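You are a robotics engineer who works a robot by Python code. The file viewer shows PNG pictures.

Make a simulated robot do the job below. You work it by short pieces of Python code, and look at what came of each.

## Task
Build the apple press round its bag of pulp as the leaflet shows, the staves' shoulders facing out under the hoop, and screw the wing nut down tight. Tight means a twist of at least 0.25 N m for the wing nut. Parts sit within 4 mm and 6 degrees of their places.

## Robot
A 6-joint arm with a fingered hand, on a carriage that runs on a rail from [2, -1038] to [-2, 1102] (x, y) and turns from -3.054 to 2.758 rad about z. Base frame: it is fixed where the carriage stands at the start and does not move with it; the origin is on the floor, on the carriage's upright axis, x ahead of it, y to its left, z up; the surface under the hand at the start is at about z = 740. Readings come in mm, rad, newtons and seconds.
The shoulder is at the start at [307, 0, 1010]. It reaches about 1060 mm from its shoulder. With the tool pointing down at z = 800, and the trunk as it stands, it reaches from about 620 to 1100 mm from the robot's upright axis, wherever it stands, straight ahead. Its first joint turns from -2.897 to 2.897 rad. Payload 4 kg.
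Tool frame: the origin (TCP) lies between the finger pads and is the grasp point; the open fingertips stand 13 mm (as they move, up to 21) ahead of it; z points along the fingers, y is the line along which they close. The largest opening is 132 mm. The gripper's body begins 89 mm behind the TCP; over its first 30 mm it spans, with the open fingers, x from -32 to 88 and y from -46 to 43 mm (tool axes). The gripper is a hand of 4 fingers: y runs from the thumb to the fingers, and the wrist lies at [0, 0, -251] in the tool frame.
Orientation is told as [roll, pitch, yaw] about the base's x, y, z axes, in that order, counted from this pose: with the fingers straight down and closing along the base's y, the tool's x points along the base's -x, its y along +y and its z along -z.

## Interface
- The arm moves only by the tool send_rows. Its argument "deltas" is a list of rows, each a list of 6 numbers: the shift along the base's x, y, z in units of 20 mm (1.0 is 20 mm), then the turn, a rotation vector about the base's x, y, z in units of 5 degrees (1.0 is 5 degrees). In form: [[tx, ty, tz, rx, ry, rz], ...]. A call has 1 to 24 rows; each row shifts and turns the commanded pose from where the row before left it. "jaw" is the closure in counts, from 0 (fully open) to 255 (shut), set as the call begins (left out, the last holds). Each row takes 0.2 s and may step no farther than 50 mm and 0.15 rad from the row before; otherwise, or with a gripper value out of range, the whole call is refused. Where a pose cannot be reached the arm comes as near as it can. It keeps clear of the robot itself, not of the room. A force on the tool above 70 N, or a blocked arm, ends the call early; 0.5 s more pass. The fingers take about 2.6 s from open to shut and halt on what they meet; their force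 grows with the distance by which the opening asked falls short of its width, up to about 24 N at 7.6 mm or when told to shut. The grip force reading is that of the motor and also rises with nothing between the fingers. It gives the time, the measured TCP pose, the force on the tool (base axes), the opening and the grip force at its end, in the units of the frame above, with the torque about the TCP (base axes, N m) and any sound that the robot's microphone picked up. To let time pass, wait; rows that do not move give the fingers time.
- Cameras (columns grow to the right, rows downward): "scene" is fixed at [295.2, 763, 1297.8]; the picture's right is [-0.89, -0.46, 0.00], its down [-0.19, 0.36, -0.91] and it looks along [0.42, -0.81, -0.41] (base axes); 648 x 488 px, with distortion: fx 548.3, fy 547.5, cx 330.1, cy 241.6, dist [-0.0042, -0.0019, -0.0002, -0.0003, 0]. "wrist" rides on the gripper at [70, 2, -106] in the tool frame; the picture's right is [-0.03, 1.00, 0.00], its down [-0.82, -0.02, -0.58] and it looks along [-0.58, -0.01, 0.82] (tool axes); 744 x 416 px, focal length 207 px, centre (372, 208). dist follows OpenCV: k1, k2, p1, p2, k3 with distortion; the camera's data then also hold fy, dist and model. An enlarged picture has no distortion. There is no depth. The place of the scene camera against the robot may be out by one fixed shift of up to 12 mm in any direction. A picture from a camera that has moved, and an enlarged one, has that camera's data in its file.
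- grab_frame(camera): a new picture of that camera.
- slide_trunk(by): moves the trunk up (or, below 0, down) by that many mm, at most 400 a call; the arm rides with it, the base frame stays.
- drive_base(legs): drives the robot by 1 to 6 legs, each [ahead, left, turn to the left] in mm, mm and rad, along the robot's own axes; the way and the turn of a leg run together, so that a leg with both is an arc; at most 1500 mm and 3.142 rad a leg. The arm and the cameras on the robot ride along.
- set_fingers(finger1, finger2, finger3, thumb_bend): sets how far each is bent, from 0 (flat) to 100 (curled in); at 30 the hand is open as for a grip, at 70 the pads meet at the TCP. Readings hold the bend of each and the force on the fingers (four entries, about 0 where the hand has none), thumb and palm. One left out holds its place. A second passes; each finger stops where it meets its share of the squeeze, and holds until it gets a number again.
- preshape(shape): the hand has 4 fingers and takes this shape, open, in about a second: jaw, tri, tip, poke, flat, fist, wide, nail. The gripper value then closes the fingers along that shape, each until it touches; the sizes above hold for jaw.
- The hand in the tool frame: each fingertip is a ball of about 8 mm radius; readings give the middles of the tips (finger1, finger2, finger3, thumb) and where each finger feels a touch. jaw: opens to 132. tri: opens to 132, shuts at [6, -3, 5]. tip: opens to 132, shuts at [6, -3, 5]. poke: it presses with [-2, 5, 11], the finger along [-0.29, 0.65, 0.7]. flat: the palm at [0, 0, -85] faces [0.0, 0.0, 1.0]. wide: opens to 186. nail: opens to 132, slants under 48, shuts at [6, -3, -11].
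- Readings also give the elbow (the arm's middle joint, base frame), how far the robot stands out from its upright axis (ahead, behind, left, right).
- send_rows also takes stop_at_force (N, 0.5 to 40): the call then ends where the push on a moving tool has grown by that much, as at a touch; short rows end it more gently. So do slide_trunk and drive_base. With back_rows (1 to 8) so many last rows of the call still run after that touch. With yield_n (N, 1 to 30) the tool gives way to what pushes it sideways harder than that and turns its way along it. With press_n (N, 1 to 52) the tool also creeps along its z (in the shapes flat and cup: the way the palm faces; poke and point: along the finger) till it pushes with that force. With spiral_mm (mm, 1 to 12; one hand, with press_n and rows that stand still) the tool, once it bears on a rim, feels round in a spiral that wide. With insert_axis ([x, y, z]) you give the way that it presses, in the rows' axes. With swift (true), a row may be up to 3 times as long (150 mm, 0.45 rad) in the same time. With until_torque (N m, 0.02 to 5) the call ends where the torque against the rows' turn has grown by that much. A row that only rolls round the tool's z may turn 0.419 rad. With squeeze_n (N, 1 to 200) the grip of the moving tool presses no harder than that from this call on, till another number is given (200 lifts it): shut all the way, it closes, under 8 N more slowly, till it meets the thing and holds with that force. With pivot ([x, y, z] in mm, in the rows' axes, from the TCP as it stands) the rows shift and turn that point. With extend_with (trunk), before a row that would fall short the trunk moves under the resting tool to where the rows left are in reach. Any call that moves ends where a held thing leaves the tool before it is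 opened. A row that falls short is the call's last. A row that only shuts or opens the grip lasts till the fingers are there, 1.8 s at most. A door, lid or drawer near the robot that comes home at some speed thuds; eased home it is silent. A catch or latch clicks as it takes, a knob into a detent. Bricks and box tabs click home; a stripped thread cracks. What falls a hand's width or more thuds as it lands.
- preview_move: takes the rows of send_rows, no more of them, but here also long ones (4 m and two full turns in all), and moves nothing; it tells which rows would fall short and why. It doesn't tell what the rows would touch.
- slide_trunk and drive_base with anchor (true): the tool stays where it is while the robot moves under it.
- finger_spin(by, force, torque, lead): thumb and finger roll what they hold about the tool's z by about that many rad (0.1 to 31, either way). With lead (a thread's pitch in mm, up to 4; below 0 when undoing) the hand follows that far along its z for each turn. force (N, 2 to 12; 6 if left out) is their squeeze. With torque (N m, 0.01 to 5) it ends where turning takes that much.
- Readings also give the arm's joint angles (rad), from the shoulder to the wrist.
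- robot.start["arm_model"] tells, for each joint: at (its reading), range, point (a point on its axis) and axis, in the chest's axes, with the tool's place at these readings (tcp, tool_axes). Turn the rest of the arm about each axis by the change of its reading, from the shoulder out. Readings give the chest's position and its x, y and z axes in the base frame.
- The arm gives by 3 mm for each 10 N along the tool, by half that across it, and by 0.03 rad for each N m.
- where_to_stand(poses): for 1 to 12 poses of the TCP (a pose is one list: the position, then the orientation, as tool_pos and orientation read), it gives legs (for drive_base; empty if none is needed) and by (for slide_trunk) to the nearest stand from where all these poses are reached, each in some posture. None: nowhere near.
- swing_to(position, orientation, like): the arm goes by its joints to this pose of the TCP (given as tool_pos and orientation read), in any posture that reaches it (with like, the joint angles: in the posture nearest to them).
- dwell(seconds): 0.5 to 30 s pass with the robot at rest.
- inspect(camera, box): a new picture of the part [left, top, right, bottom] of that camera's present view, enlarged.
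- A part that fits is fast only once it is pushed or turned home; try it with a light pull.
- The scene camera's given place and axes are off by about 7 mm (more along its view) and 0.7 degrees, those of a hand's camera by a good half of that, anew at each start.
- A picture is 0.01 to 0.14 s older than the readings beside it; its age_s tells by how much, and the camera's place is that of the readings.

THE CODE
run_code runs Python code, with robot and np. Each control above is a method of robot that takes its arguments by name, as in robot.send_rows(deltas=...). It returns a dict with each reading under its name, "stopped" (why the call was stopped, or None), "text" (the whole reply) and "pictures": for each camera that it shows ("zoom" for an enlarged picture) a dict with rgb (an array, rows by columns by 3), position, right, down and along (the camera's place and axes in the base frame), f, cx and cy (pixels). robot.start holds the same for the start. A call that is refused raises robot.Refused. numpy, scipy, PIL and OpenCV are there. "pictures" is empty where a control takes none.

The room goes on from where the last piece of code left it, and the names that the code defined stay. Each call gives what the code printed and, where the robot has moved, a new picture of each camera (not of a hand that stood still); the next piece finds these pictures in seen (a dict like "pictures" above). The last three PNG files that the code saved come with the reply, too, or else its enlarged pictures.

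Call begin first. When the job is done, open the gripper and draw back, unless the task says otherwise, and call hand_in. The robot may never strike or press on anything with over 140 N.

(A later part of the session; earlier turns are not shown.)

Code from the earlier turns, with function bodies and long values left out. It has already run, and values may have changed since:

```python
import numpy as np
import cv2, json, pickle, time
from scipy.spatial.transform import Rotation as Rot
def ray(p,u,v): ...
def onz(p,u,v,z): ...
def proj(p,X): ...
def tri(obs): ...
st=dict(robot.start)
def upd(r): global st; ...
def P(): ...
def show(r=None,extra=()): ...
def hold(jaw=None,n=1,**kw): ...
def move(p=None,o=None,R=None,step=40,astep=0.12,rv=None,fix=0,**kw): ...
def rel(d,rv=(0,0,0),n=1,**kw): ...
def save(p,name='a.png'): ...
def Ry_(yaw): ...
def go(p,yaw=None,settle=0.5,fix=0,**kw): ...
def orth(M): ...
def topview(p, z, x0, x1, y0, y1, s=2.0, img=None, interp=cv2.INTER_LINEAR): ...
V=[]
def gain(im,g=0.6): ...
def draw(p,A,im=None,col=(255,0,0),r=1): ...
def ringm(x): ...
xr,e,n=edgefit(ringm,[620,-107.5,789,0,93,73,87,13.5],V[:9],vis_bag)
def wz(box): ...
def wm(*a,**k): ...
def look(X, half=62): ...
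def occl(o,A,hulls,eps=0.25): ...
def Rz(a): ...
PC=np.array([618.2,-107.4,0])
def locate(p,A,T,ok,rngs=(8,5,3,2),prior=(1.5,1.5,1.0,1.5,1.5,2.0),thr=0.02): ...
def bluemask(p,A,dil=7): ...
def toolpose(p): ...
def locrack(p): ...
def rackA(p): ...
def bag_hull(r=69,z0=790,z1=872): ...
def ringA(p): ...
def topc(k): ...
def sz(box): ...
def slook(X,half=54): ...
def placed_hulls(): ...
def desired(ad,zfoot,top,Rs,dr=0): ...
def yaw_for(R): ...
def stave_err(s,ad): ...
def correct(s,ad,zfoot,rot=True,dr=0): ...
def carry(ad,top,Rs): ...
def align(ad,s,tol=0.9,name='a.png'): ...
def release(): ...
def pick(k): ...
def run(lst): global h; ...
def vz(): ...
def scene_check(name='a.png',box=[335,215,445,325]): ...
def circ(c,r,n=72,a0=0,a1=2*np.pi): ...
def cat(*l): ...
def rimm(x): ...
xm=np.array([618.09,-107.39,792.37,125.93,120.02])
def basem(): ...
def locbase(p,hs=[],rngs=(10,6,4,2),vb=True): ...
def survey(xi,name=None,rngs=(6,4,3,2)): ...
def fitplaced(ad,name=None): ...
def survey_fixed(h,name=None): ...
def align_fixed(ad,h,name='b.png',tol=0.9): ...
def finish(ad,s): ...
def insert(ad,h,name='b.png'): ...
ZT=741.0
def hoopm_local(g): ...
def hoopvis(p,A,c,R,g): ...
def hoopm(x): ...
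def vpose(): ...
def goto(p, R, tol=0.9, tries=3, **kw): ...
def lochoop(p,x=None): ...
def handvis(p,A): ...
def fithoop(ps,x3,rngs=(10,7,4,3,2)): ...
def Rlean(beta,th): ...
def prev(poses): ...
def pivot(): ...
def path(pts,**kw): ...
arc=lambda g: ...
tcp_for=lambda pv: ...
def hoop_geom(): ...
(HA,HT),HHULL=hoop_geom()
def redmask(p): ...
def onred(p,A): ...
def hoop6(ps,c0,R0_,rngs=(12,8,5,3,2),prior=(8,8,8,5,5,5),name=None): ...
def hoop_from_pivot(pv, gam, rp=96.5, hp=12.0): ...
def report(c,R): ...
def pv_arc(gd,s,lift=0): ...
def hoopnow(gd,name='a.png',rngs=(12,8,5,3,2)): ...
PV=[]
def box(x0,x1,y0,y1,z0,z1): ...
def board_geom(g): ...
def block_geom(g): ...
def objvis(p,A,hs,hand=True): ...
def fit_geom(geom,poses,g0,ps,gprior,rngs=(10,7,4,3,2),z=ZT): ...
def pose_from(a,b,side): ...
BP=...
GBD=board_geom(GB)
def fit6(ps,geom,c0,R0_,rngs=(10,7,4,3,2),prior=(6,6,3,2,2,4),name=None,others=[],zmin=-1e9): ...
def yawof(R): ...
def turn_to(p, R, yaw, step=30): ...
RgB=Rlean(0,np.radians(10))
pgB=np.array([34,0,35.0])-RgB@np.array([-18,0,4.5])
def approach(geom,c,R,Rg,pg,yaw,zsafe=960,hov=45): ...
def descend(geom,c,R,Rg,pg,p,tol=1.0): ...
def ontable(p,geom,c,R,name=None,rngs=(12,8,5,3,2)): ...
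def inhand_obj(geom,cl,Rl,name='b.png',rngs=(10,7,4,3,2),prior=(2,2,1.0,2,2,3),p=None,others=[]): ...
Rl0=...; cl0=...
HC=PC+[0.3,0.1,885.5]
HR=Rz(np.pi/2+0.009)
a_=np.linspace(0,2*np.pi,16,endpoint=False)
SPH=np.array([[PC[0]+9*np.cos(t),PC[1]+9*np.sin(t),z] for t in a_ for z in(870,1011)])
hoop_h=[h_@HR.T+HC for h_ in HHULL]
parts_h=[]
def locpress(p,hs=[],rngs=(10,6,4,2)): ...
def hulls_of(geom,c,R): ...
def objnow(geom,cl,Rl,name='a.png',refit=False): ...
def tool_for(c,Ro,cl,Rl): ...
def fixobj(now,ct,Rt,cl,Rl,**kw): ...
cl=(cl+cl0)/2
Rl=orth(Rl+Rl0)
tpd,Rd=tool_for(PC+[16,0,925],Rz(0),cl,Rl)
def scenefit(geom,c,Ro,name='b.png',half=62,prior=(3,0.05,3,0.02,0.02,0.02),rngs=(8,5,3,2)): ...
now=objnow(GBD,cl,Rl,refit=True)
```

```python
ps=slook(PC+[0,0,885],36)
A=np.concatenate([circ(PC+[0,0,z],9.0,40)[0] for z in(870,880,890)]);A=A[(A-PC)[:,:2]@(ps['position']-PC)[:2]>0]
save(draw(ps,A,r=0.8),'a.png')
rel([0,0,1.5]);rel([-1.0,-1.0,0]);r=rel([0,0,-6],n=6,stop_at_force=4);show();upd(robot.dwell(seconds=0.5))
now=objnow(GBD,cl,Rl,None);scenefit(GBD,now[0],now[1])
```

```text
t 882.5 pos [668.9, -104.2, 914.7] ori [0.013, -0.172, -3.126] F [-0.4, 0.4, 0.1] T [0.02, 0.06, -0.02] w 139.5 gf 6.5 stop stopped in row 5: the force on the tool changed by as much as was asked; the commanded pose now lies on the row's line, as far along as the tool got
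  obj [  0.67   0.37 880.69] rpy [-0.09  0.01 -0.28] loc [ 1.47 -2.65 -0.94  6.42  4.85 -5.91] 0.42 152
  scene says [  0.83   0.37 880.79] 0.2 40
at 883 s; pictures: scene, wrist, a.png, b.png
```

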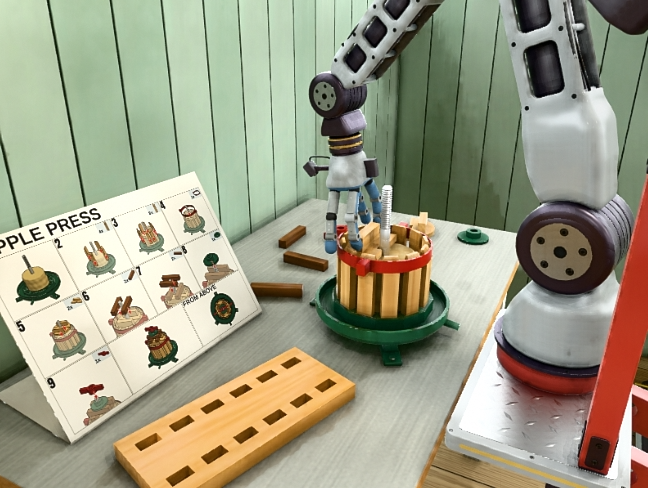

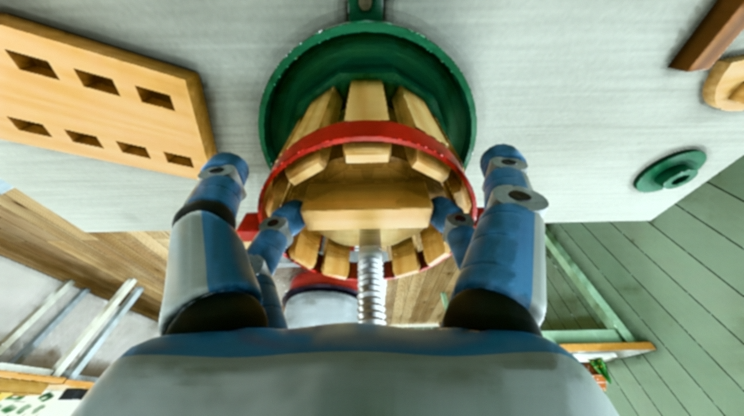

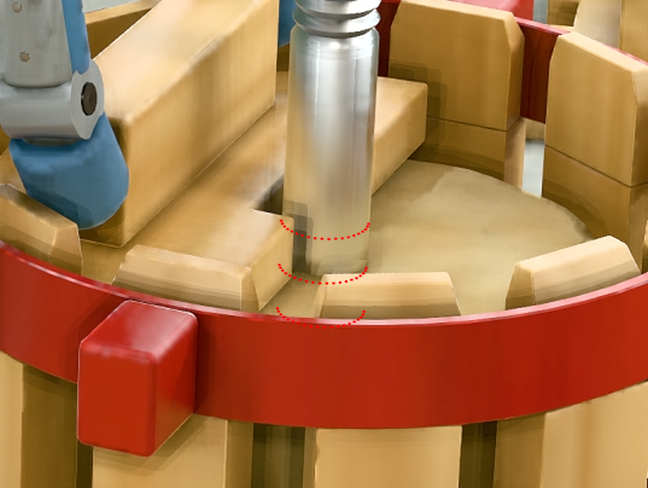

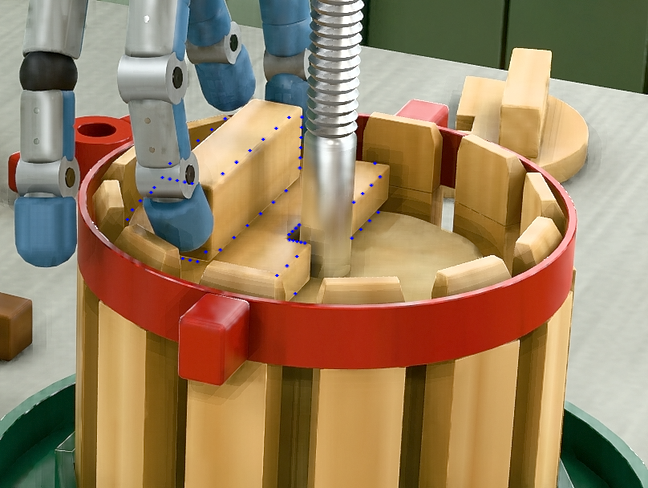

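```python
print(st['bend'])
upd(robot.set_fingers(finger2=42,finger3=42));show(extra=['fingertips','finger forces'])
r=rel([2,0,30],n=6,stop_at_force=3);show()
rel([20,0,130],n=6)
placed_parts={'board0':(GBD,PC+[0.7,0.4,880.7],Rz(0))}
parts_h=hulls_of(*placed_parts['board0'])
move([700,-300,1075],R=Ry_(-3.14),astep=0.06)
upd(robot.set_fingers(finger1=28,thumb_bend=26,finger2=38,finger3=38))
cB=np.r_[BP[1][:2],ZT];RB=Rz(BP[1][2])
go([690,-450,1000],-1.5,settle=0)
cB,RB,e,n,p=approach(GBD,cB,RB,RgB,pgB,BP[1][2]-np.pi);show(extra=['joint angles'])
```

```text
[27.0, 46.0, 46.0, 31.0]
t 884.2 pos [668.8, -104.2, 914.5] ori [0.015, -0.169, -3.128] F [0.4, -0.3, -0.5] T [-0.02, 0.02, 0.0] w 139.9 gf 0.1 stop None ('fingertips', [[18.1, 76.7, 4.5], [-18.4, 52.8, 4.8], [-17.4, -53.3, 6.4], [17.9, -78.0, 4.4]]) ('finger forces', [0.0, 0.0, 0.2, 0.0, 0.0, 0.0])
t 886.3 pos [671.4, -106.0, 944.8] ori [0.015, -0.169, -3.128] F [-0.3, -1.5, -0.1] T [-0.01, 0.01, 0.02] w 139.9 gf 0.0 stop None
 seen [ 1.45 -0.41  0.  ] 0.06 0.21 57
t 901.3 pos [672.0, -577.7, 822.8] ori [-0.003, -0.173, 0.245] F [0.5, -0.2, -0.2] T [0.0, -0.01, 0.0] w 139.8 gf 0.0 stop None ('joint angles', [1.052, 0.827, 0.0, 1.398, 0.216, 0.881, -3.011])
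at 901 s; pictures: scene, wrist, a.png
```

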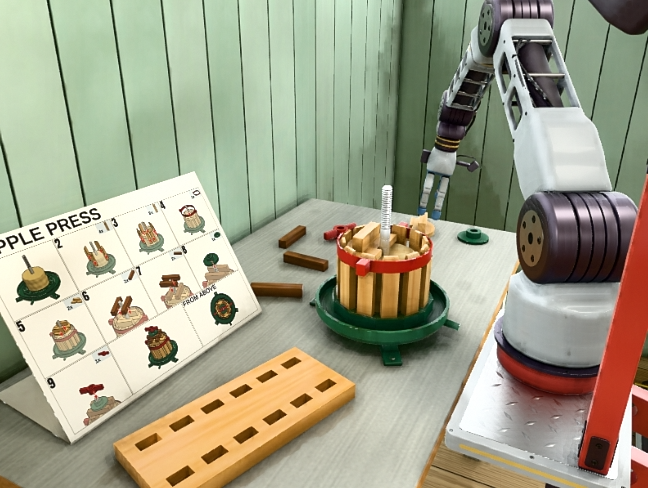

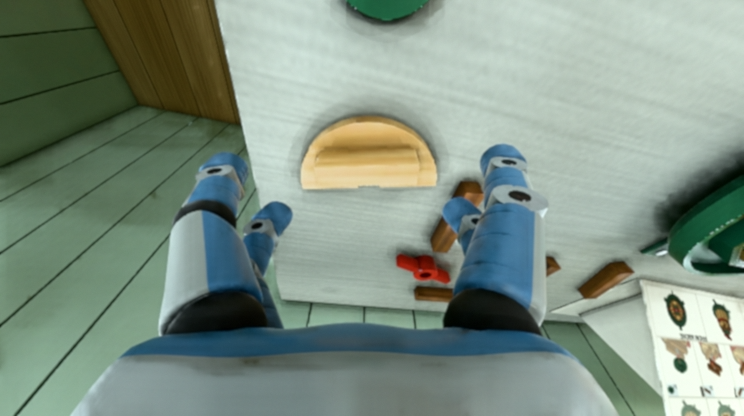

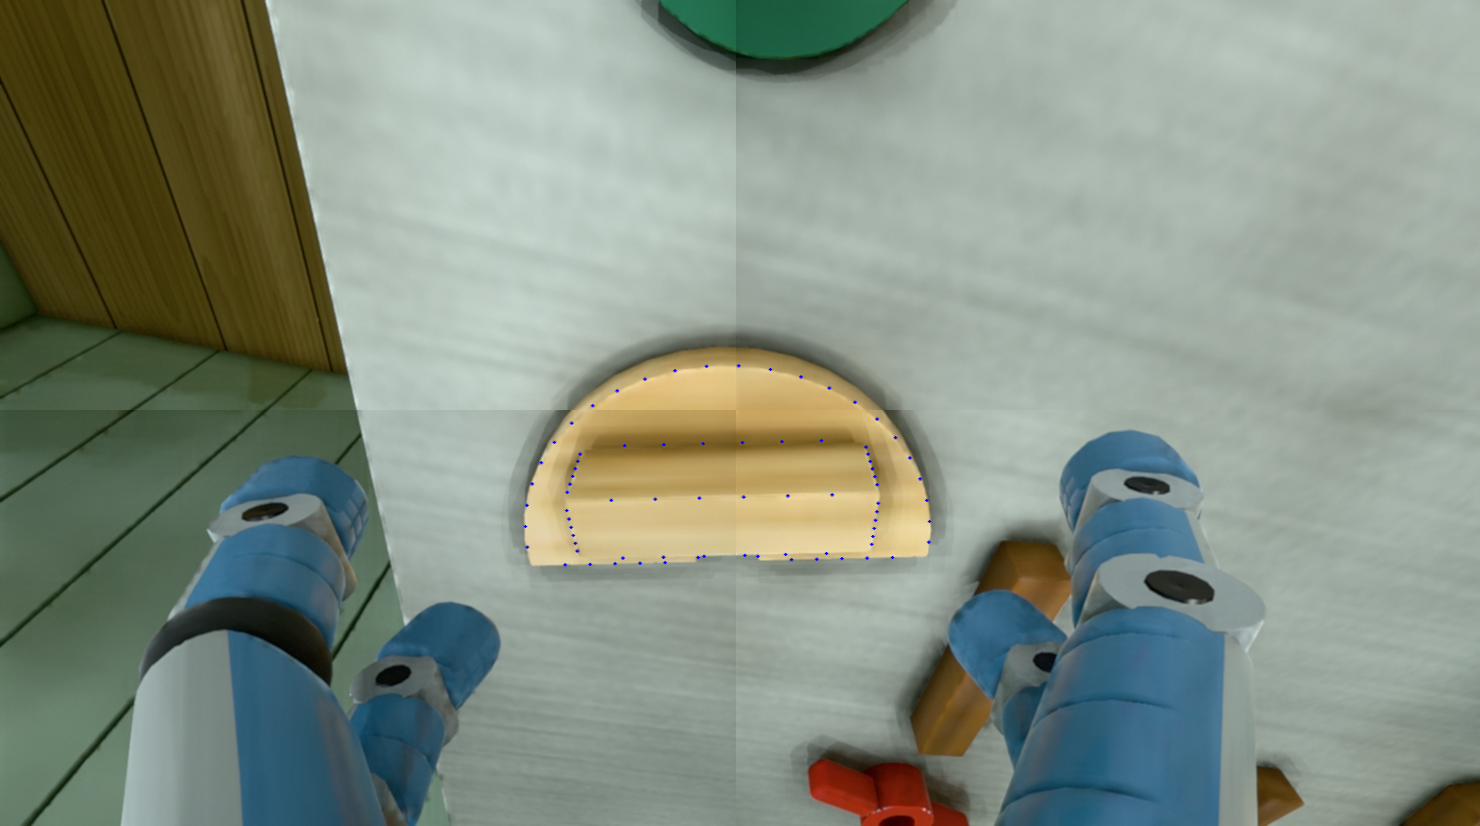

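```python
r=upd(robot.drive_base(legs=[[0,-120,0]],anchor=True));upd(robot.dwell(seconds=0.5));show(extra=['joint angles','robot x, y, heading'])
p=wm(126,0,2,2);cB,RB,e,n=ontable(p,GBD,cB,RB);print(cB,e,n)
out=descend(GBD,cB,RB,RgB,pgB,p)
if out:
    cB,RB=out;tp,R=vpose();cl0,Rl0=R.T@(cB-tp),R.T@RB
    upd(robot.set_fingers(finger2=60,finger3=60));hold(n=2);show(extra=['fingertips','finger forces','touch'])
    rel([0,0,20],n=5);rel([0,0,60],n=4);hold(n=4);show(extra=['mean force','finger forces'])
    cl,Rl,e,n,p=inhand_obj(GBD,cl0,Rl0);print(cl-cl0,np.degrees(Rot.from_matrix(Rl@Rl0.T).as_rotvec()),e,n)
```

```text
t 904.8 pos [672.7, -575.3, 822.4] ori [-0.003, -0.173, 0.247] F [-0.2, 0.4, 1.2] T [0.02, 0.02, 0.02] w 139.8 gf 0.0 stop None ('joint angles', [0.948, 0.634, 0.0, 1.794, 0.262, 0.667, -2.974]) ('robot x, y, heading', [-1.5, -126.3, -0.001])
[ 724.22 -565.67  741.  ] 0.24 58
  err [ 9.33 -2.52 44.49] [ 0.11 -0.11 -0.06]
  fit 0.35 51
  err [0.5  0.45 1.27] [ 0.09 -0.06 -0.39]
  fit 0.36 40
  err [-0.39 -0.85 -0.17] [ 0.17 -0.16  0.94]
t 910.8 pos [672.0, -576.7, 777.8] ori [-0.002, -0.172, 0.239] F [0.0, -0.3, -0.2] T [0.04, -0.03, 0.0] w 139.7 gf 6.7 stop None ('fingertips', [[18.1, 76.7, 4.5], [-17.0, 47.1, 7.3], [-17.8, -47.7, 7.9], [17.9, -78.0, 4.4]]) ('finger forces', [0.1, 6.8, 6.8, 0.0, 0.0, 0.0]) ('touch', [None, [-18.8, 41.2, 7.0], [-17.7, -42.3, 7.5], None])
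t 914.2 pos [671.4, -575.3, 858.4] ori [-0.002, -0.172, 0.239] F [0.1, 0.1, -0.8] T [0.03, 0.02, 0.0] w 139.7 gf 6.7 stop None ('mean force', [-0.04, -0.07, -1.24]) ('finger forces', [0.1, 6.9, 6.8, 0.1, 0.0, 0.0])
[-1.75 -0.16  0.41] [ 1.25 -1.46  1.48] 0.3 43
at 914 s; pictures: scene, wrist, a.png, b.png
```

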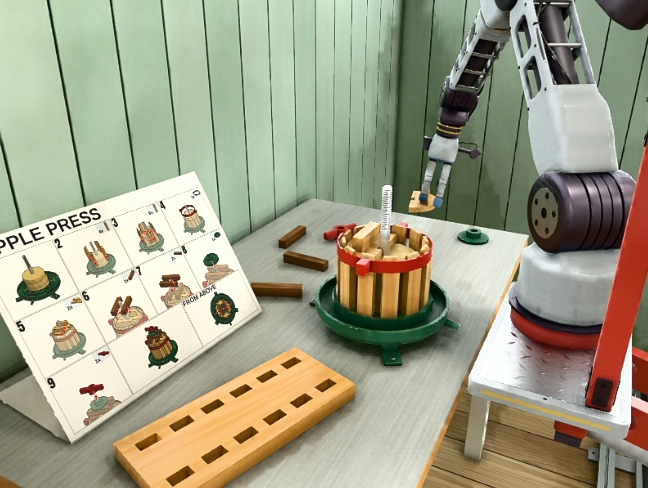

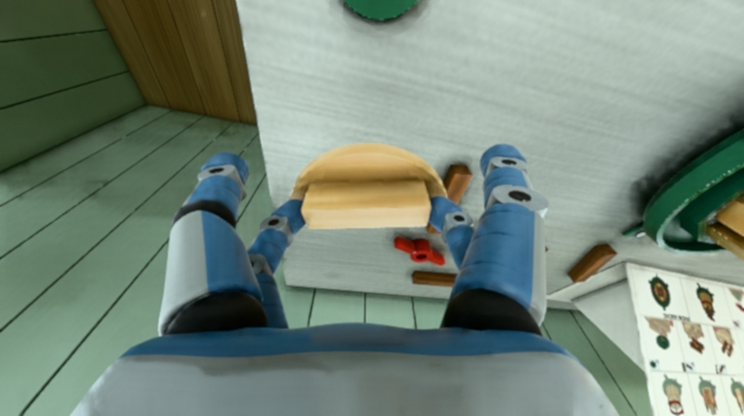

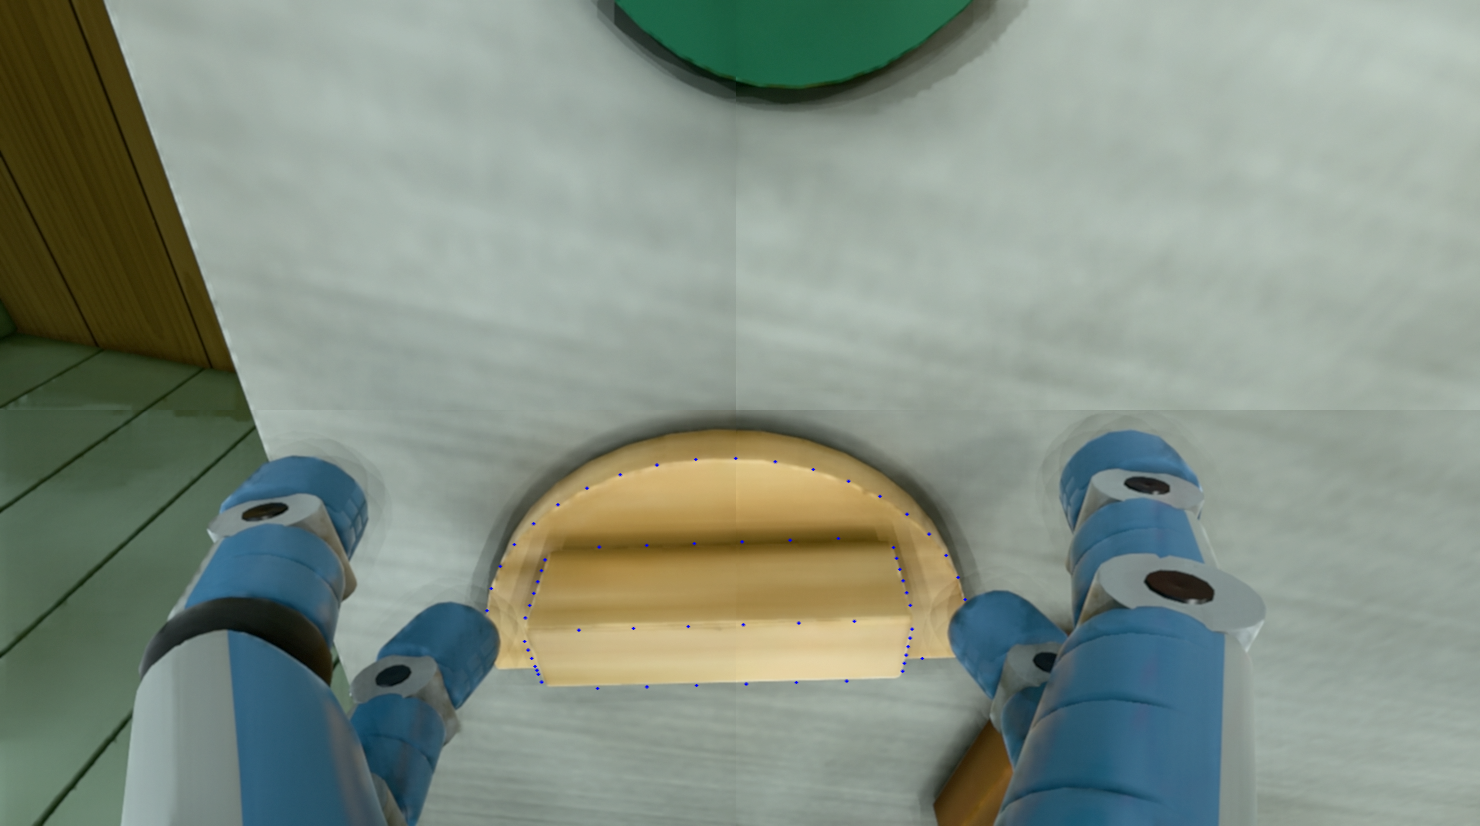

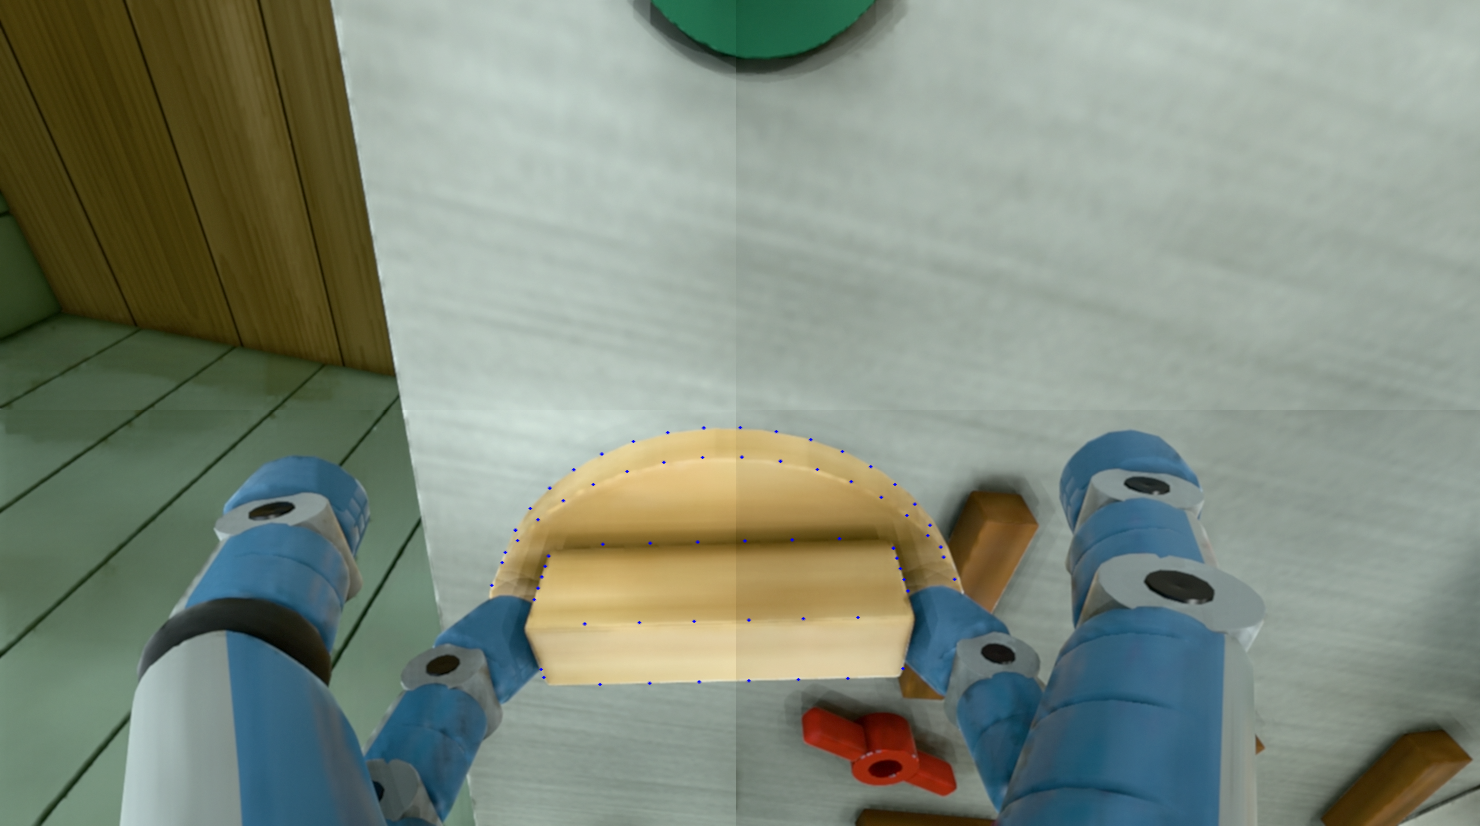

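```python
cl=(cl+3*cl0)/4;Rl=orth(Rl+3*Rl0)
tpd,Rd=tool_for(PC+[-16,0,925],Rz(np.pi),cl,Rl)
move([P()[0]-30,P()[1]+40,1085],R=Rd,step=25,astep=0.04)
r=upd(robot.drive_base(legs=[[0,265,0]]));show(extra=['robot x, y, heading','finger forces'])
prev([(np.r_[tpd[:2],1085],Rd),(tpd,Rd),(tpd+[16,0,-50],Rd)])
move(np.r_[tpd[:2],1085],R=Rd,step=25,astep=0.05);upd(robot.dwell(seconds=0.5))
goto(np.r_[tpd[:2],1065],Rd,tol=1.5);goto(tpd,Rd,stop_at_force=4)
now=objnow(GBD,cl,Rl,refit=True);scenefit(GBD,now[0],now[1])
```

```text
t 918.7 pos [643.5, -272.0, 1083.2] ori [-0.001, -0.166, -0.005] F [0.2, 0.8, -1.4] T [0.0, 0.03, 0.02] w 139.7 gf 6.7 stop None ('robot x, y, heading', [-0.4, 138.6, -0.004]) ('finger forces', [0.1, 6.9, 6.8, 0.1, 0.0, 0.0])
every row is in reach
fingertips at the last pose, as now bent (base frame): [[549.0, -28.0, 904.0], [584.0, -59.0, 908.0], [584.0, -154.0, 906.0], [548.0, -183.0, 904.0]]
  in hand moved [-1.04 -0.37  0.29] [ 1.16 -0.84  1.22] 0.3 50
  obj [-15.44  -0.   925.23] rpy [  -0.77   -0.04 -179.94] loc [-0.   -3.08 -0.64  6.11 -6.18  3.17] 0.42 193
  scene says [-14.61  -0.   924.71] 0.28 33
at 930 s; pictures: scene, wrist, a.png, b.png
```

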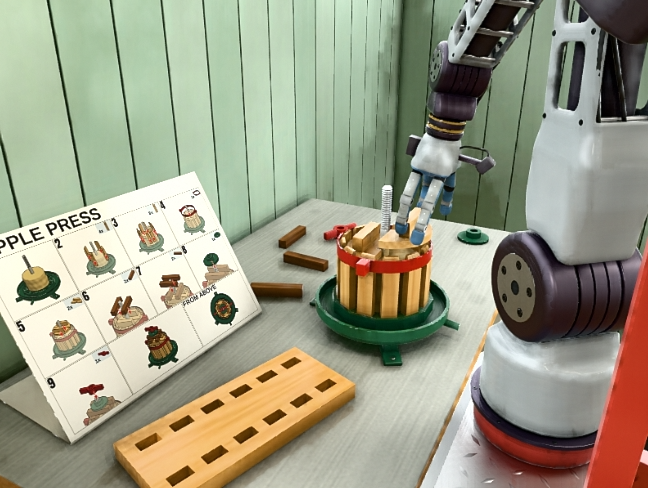

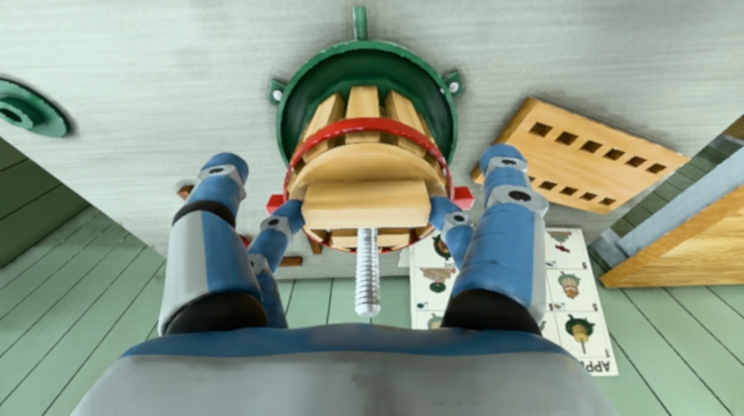

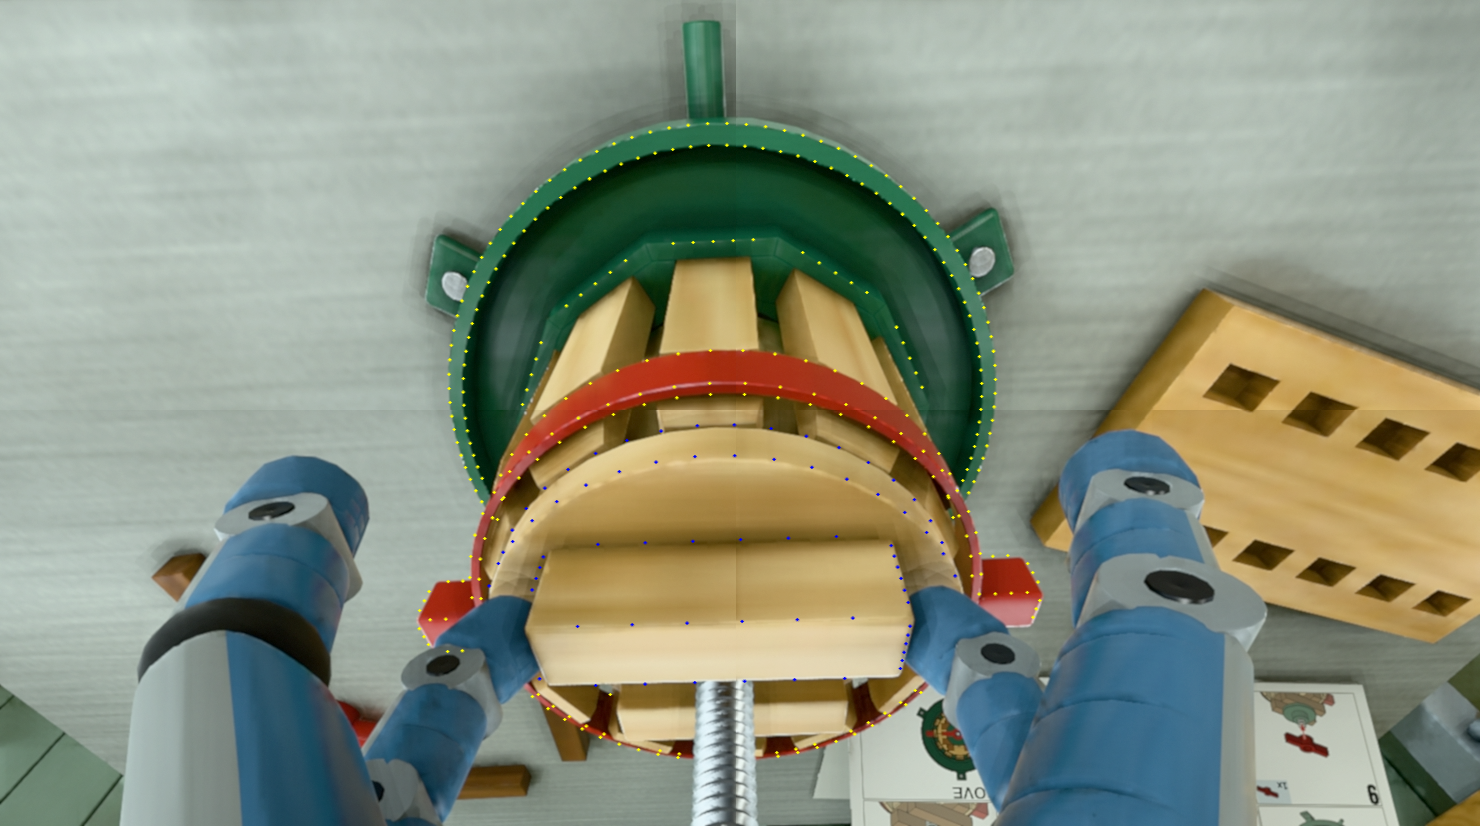

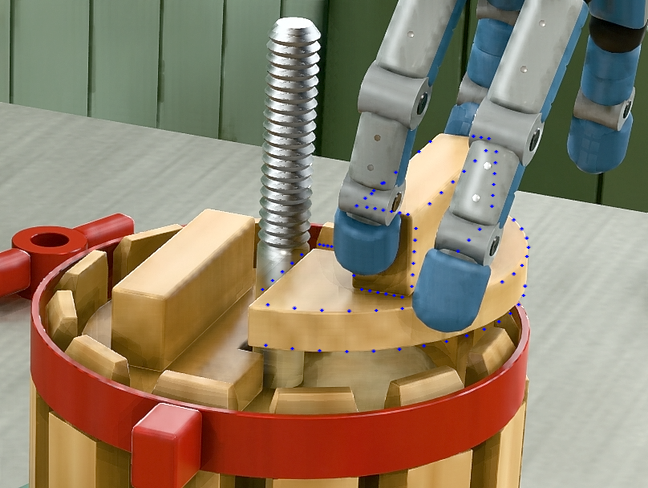

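```python
cl2,Rl2,e,n,_=inhand_obj(GBD,cl,Rl,None,(6,4,3,2),prior=(1,1,0.3,0.1,0.1,3),others=placed_hulls()+hoop_h+parts_h+[SPH]);print(cl2-cl,np.degrees(Rot.from_matrix(Rl2@Rl.T).as_rotvec()),e,n)
cl=(cl+cl2)/2;Rl=orth(Rl+Rl2)
now=objnow(GBD,cl,Rl,None)
for it in range(3):
    fixobj(now,PC+[-1.4,0,917],Rz(np.pi),cl,Rl,stop_at_force=4)
    now=objnow(GBD,cl,Rl);cs=scenefit(GBD,now[0],now[1])
    if np.linalg.norm((now[0]-PC)[:2]-[-1.4,0])<0.9: break
d=(PC+[-1.2,0,0]-now[0])[:2]
r=rel([d[0],d[1],-45],n=20,stop_at_force=3.5);show(extra=['touch']);upd(robot.dwell(seconds=0.5))
now=objnow(GBD,cl,Rl);scenefit(GBD,now[0],now[1])
```

```text
[-0.59  0.46  0.71] [ 0.08 -0.01  0.45] 0.24 45
  obj [-15.16   0.18 924.91] rpy [ -0.79   0.01 179.81] loc [-0.19 -3.15 -0.78  6.52 -7.09  2.91] 0.44 202
  obj [ -0.93  -0.28 917.77] rpy [  -0.3     0.08 -179.45] loc [-1.37 -3.09  0.    6.17 -4.76 14.84] 0.46 195
  scene says [ -0.69  -0.28 917.34] 0.24 41
t 936.5 pos [565.5, -104.2, 917.4] ori [0.0, -0.163, -0.012] F [-0.1, -1.1, -0.6] T [-0.02, 0.01, 0.0] w 139.7 gf 7.5 stop stopped in row 19: the force on the tool changed by as much as was asked; the commanded pose now lies on the row's line, as far along as the tool got ('touch', [None, [-19.3, 42.2, 6.1], [-17.9, -41.8, 8.1], None])
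  obj [ -0.2    0.89 879.8 ] rpy [ -0.25   0.04 179.67] loc [-0.34 -2.31 -1.48  8.3  -1.35 -0.09] 0.45 150
  scene says [  0.27   0.89 880.43] 0.23 31
at 937 s; pictures: scene, wrist, a.png, b.png
```

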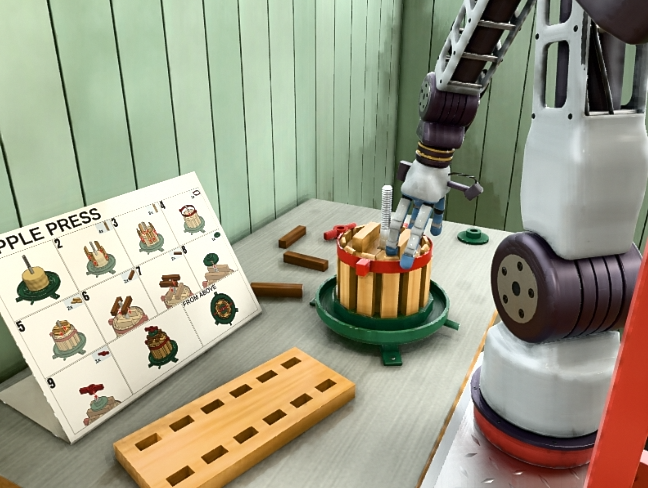

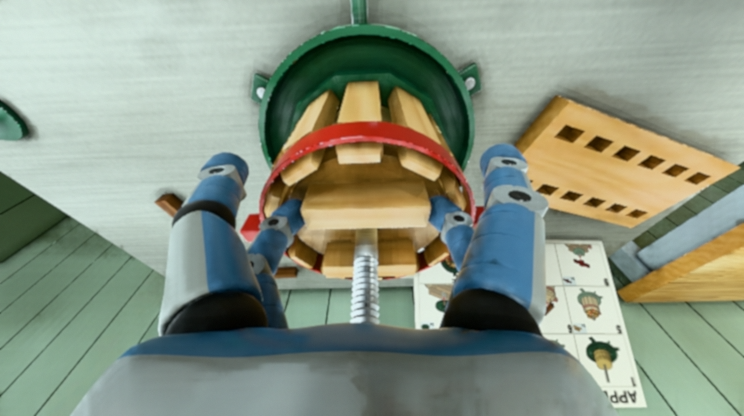

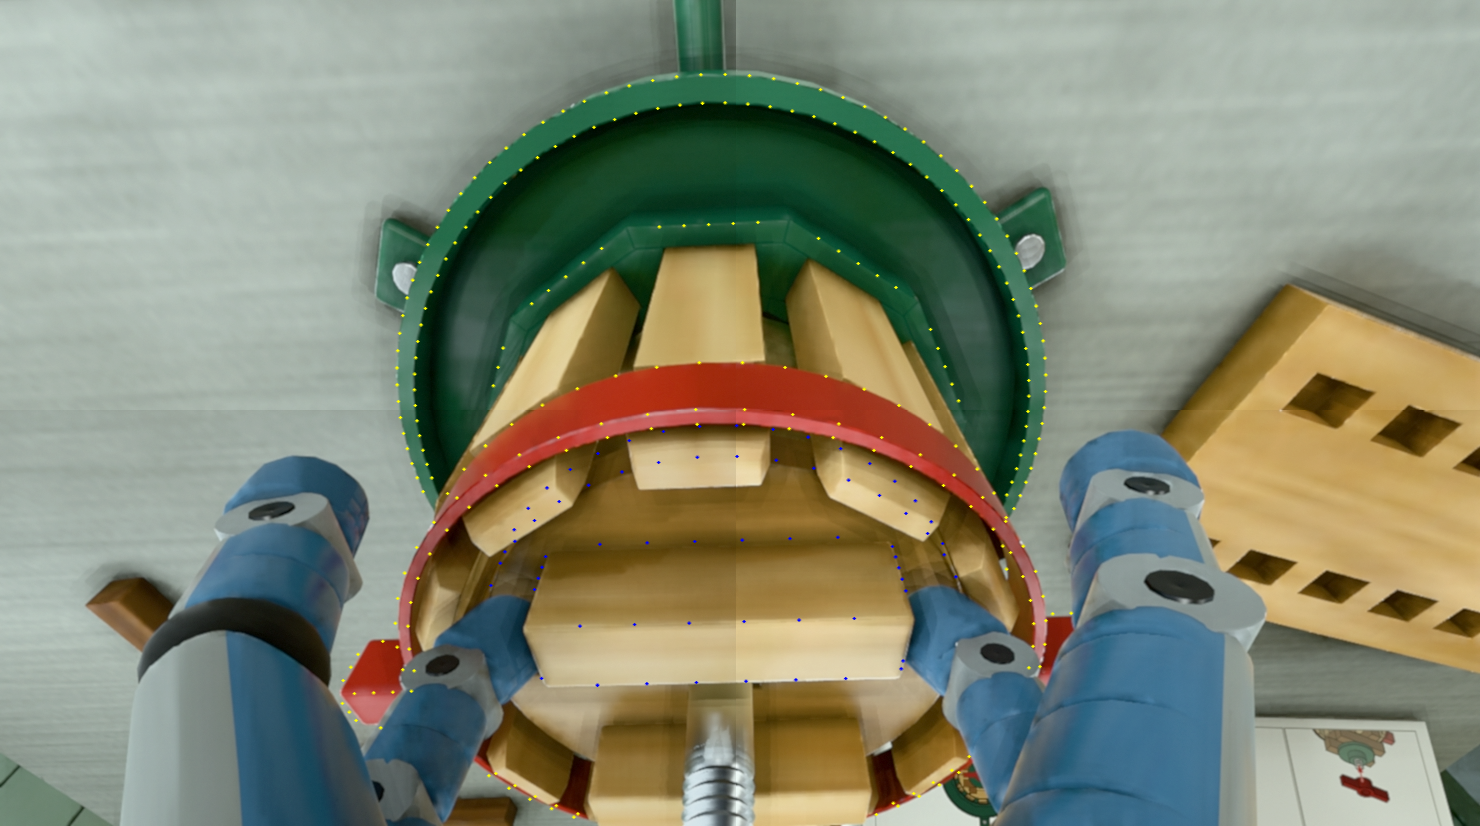

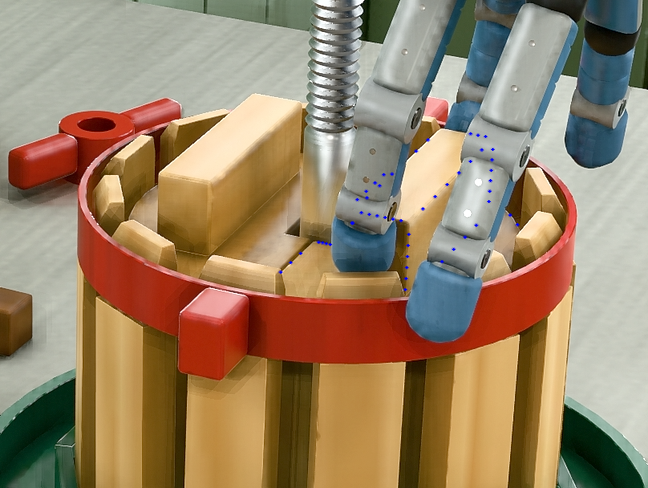

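```python
upd(robot.set_fingers(finger2=42,finger3=42));show(extra=['fingertips','finger forces'])
r=rel([-2,0,30],n=6,stop_at_force=3);show()
rel([-10,0,130],n=6)
placed_parts['board1']=(GBD,PC+[-0.1,0.8,880.6],Rz(np.pi))
parts_h=sum([hulls_of(*v) for v in placed_parts.values()],[])
move([600,-107,1085],R=Ry_(0),astep=0.06);hold(0)
go([660,-107,1070],0)
p=wz([290,10,450,160]);save(gain(topview(p,900,520,720,-220,10,4),0.8),'a.png')
go([780,0,1000],0,settle=0);go([830,20,900],0)
pl=wm(126,0,2,2);save(pl,'b.png')
```

```text
t 938.3 pos [565.5, -104.1, 917.5] ori [0.0, -0.163, -0.012] F [0.8, -0.3, 0.0] T [0.0, -0.01, -0.02] w 139.9 gf 0.1 stop None ('fingertips', [[18.1, 76.7, 4.5], [-17.9, 53.3, 6.4], [-18.6, -54.1, 6.5], [17.9, -78.0, 4.4]]) ('finger forces', [0.0, 0.0, 0.0, 0.0, 0.1, 0.0])
t 939.9 pos [562.4, -105.5, 946.1] ori [0.0, -0.163, -0.012] F [-0.1, 0.0, 0.3] T [0.02, 0.03, -0.01] w 139.9 gf 0.1 stop None
at 948 s; pictures: scene, wrist, a.png, b.png
```

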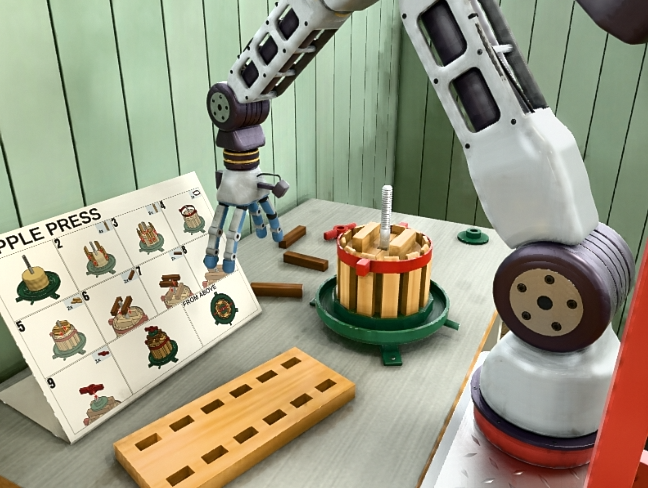

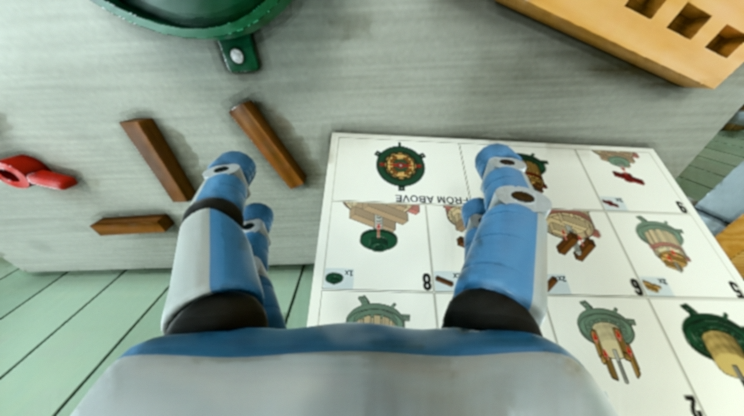

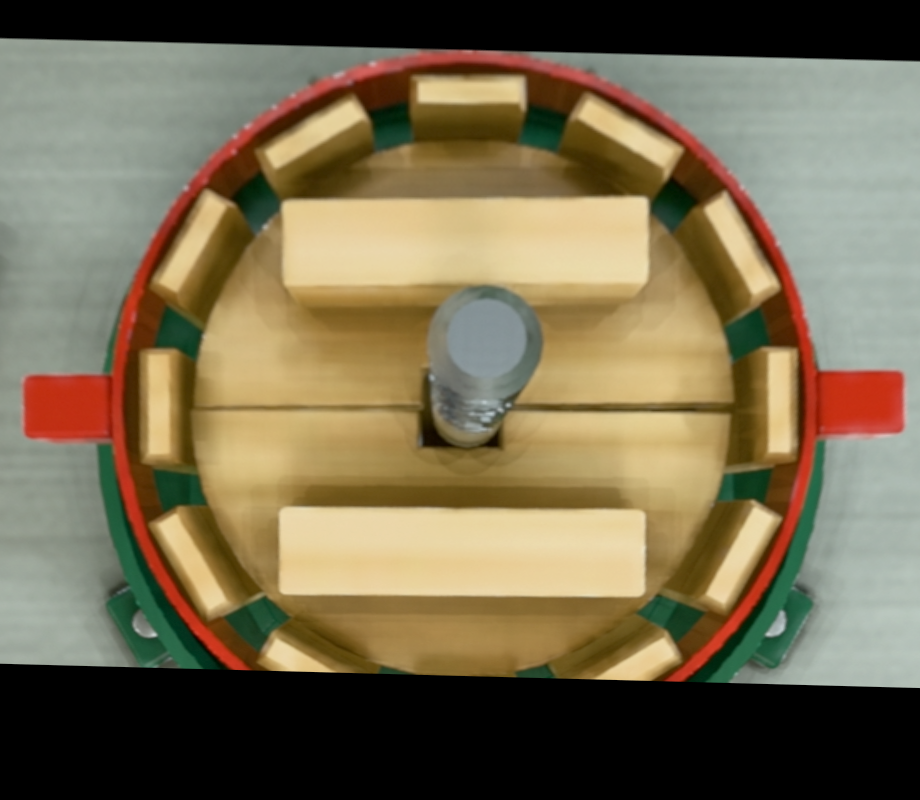

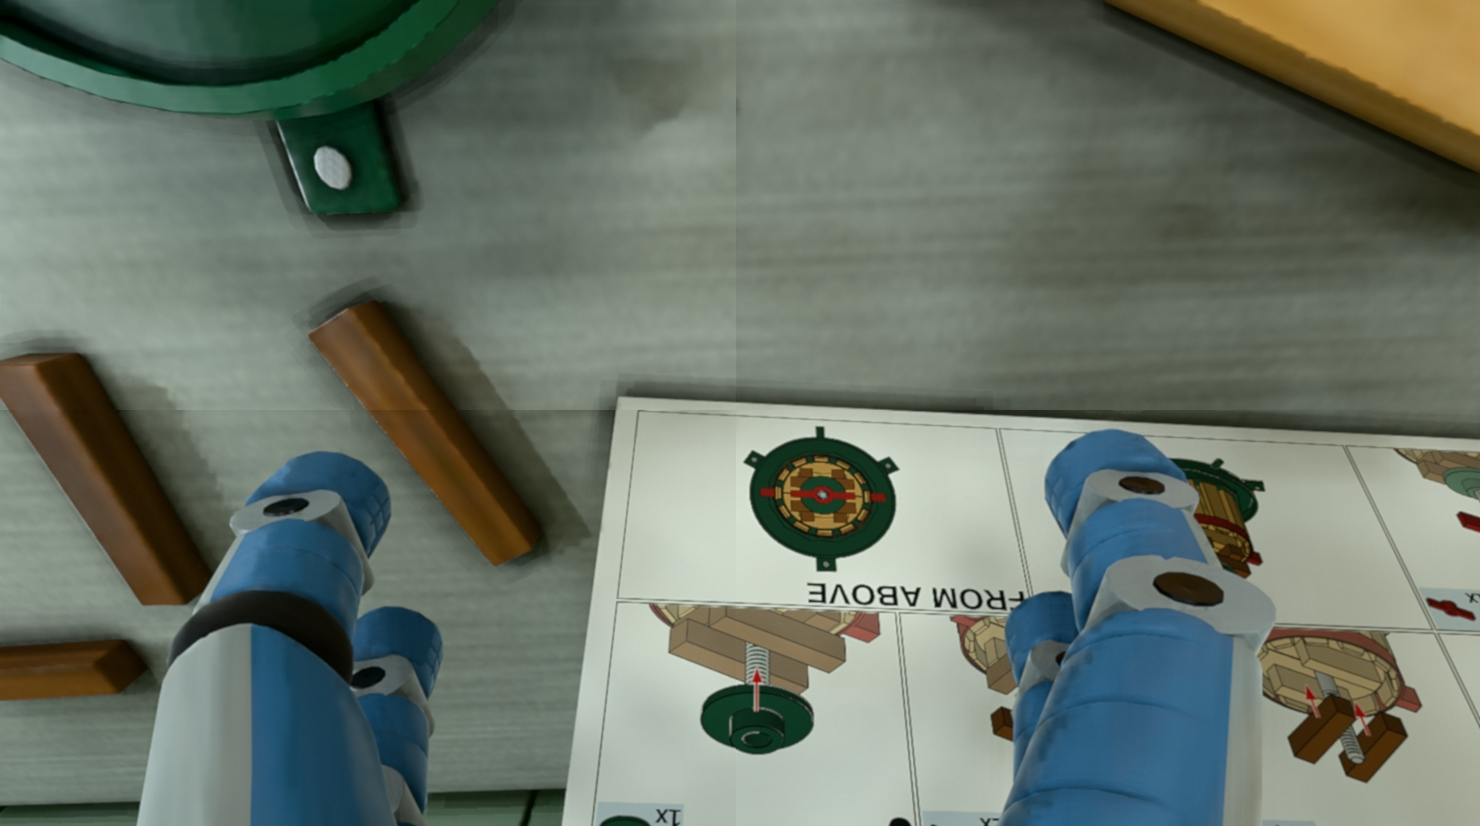

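```python
# leaflet plane from two views
X1=tri([(pl,618,397),(V[16],443,586)]);X2=tri([(pl,826,564),(V[16],549,693)]);X3=tri([(pl,997,429),(V[16],672,606)]);X4=tri([(pl,620,600),(V[16],431,717)]);print(X1,X2,X3,X4)
X1,X3,X4=X1[0],X3[0],X4[0]
nrm=np.cross(X3-X1,X4-X1);nrm/=np.linalg.norm(nrm);ex=np.cross([0,0,1],nrm);ex/=np.linalg.norm(ex);ey=np.cross(nrm,ex)
o,d=ray(pl,822,495);Xc=o+d*((X1-o)@nrm)/(d@nrm)
z=look(Xc,50)
g=np.arange(-500,500)/12.
uv=proj(z,Xc+g[None,:,None]*ex+g[:,None,None]*ey).astype(np.float32)
LR_=cv2.remap(z['rgb'],uv[...,0],uv[...,1],cv2.INTER_CUBIC);save(gain(LR_,0.7),'a.png')
def blockpose(p,a,b,z=761):
    a=onz(p,*a,z);b=onz(p,*b,z);m=(a+b)/2;return [m[0],m[1],np.arctan2(*(b-a)[1::-1])-np.pi/2]
bl=[blockpose(PV[2],(836,343),(846,588)),blockpose(PV[3],(763,636),(981,628)),blockpose(pl,(25,362),(165,603)),blockpose(pl,(332,320),(515,558))];print(np.array(bl))
KP,GK,e,n,dr=fit_geom(block_geom,bl,[110,20,20],PV+[pl,V[13],V[14],V[15]],[4,3,3],rngs=(14,10,7,4,3,2));print(KP,GK,e,n)
save(dr(PV[3]),'b.png')
```

```text
(array([833.84, -22.75, 750.3 ]), [0.09115569737637184, 0.09115569737645371]) (array([879.75,  56.99, 812.15]), [0.33725974568952877, 0.3372597456895086]) (array([852.04, 134.51, 753.94]), [0.22431168646472802, 0.22431168646475694]) (array([885.7 , -17.91, 824.66]), [0.8471223288643025, 0.8471223288640631])
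[[ 755.01 -451.08   -1.46]
 [ 967.83 -363.58    0.03]
 [ 864.49 -248.09   -1.66]
 [ 850.47 -100.     -1.17]]
[[ 754.9  -451.62   -1.47]
 [ 965.68 -363.72    0.04]
 [ 864.81 -251.2    -1.6 ]
 [ 850.3  -100.78   -1.16]] [109.38  21.13  21.06] 0.390930511747604 667
at 948 s; pictures: a.png, b.png
```

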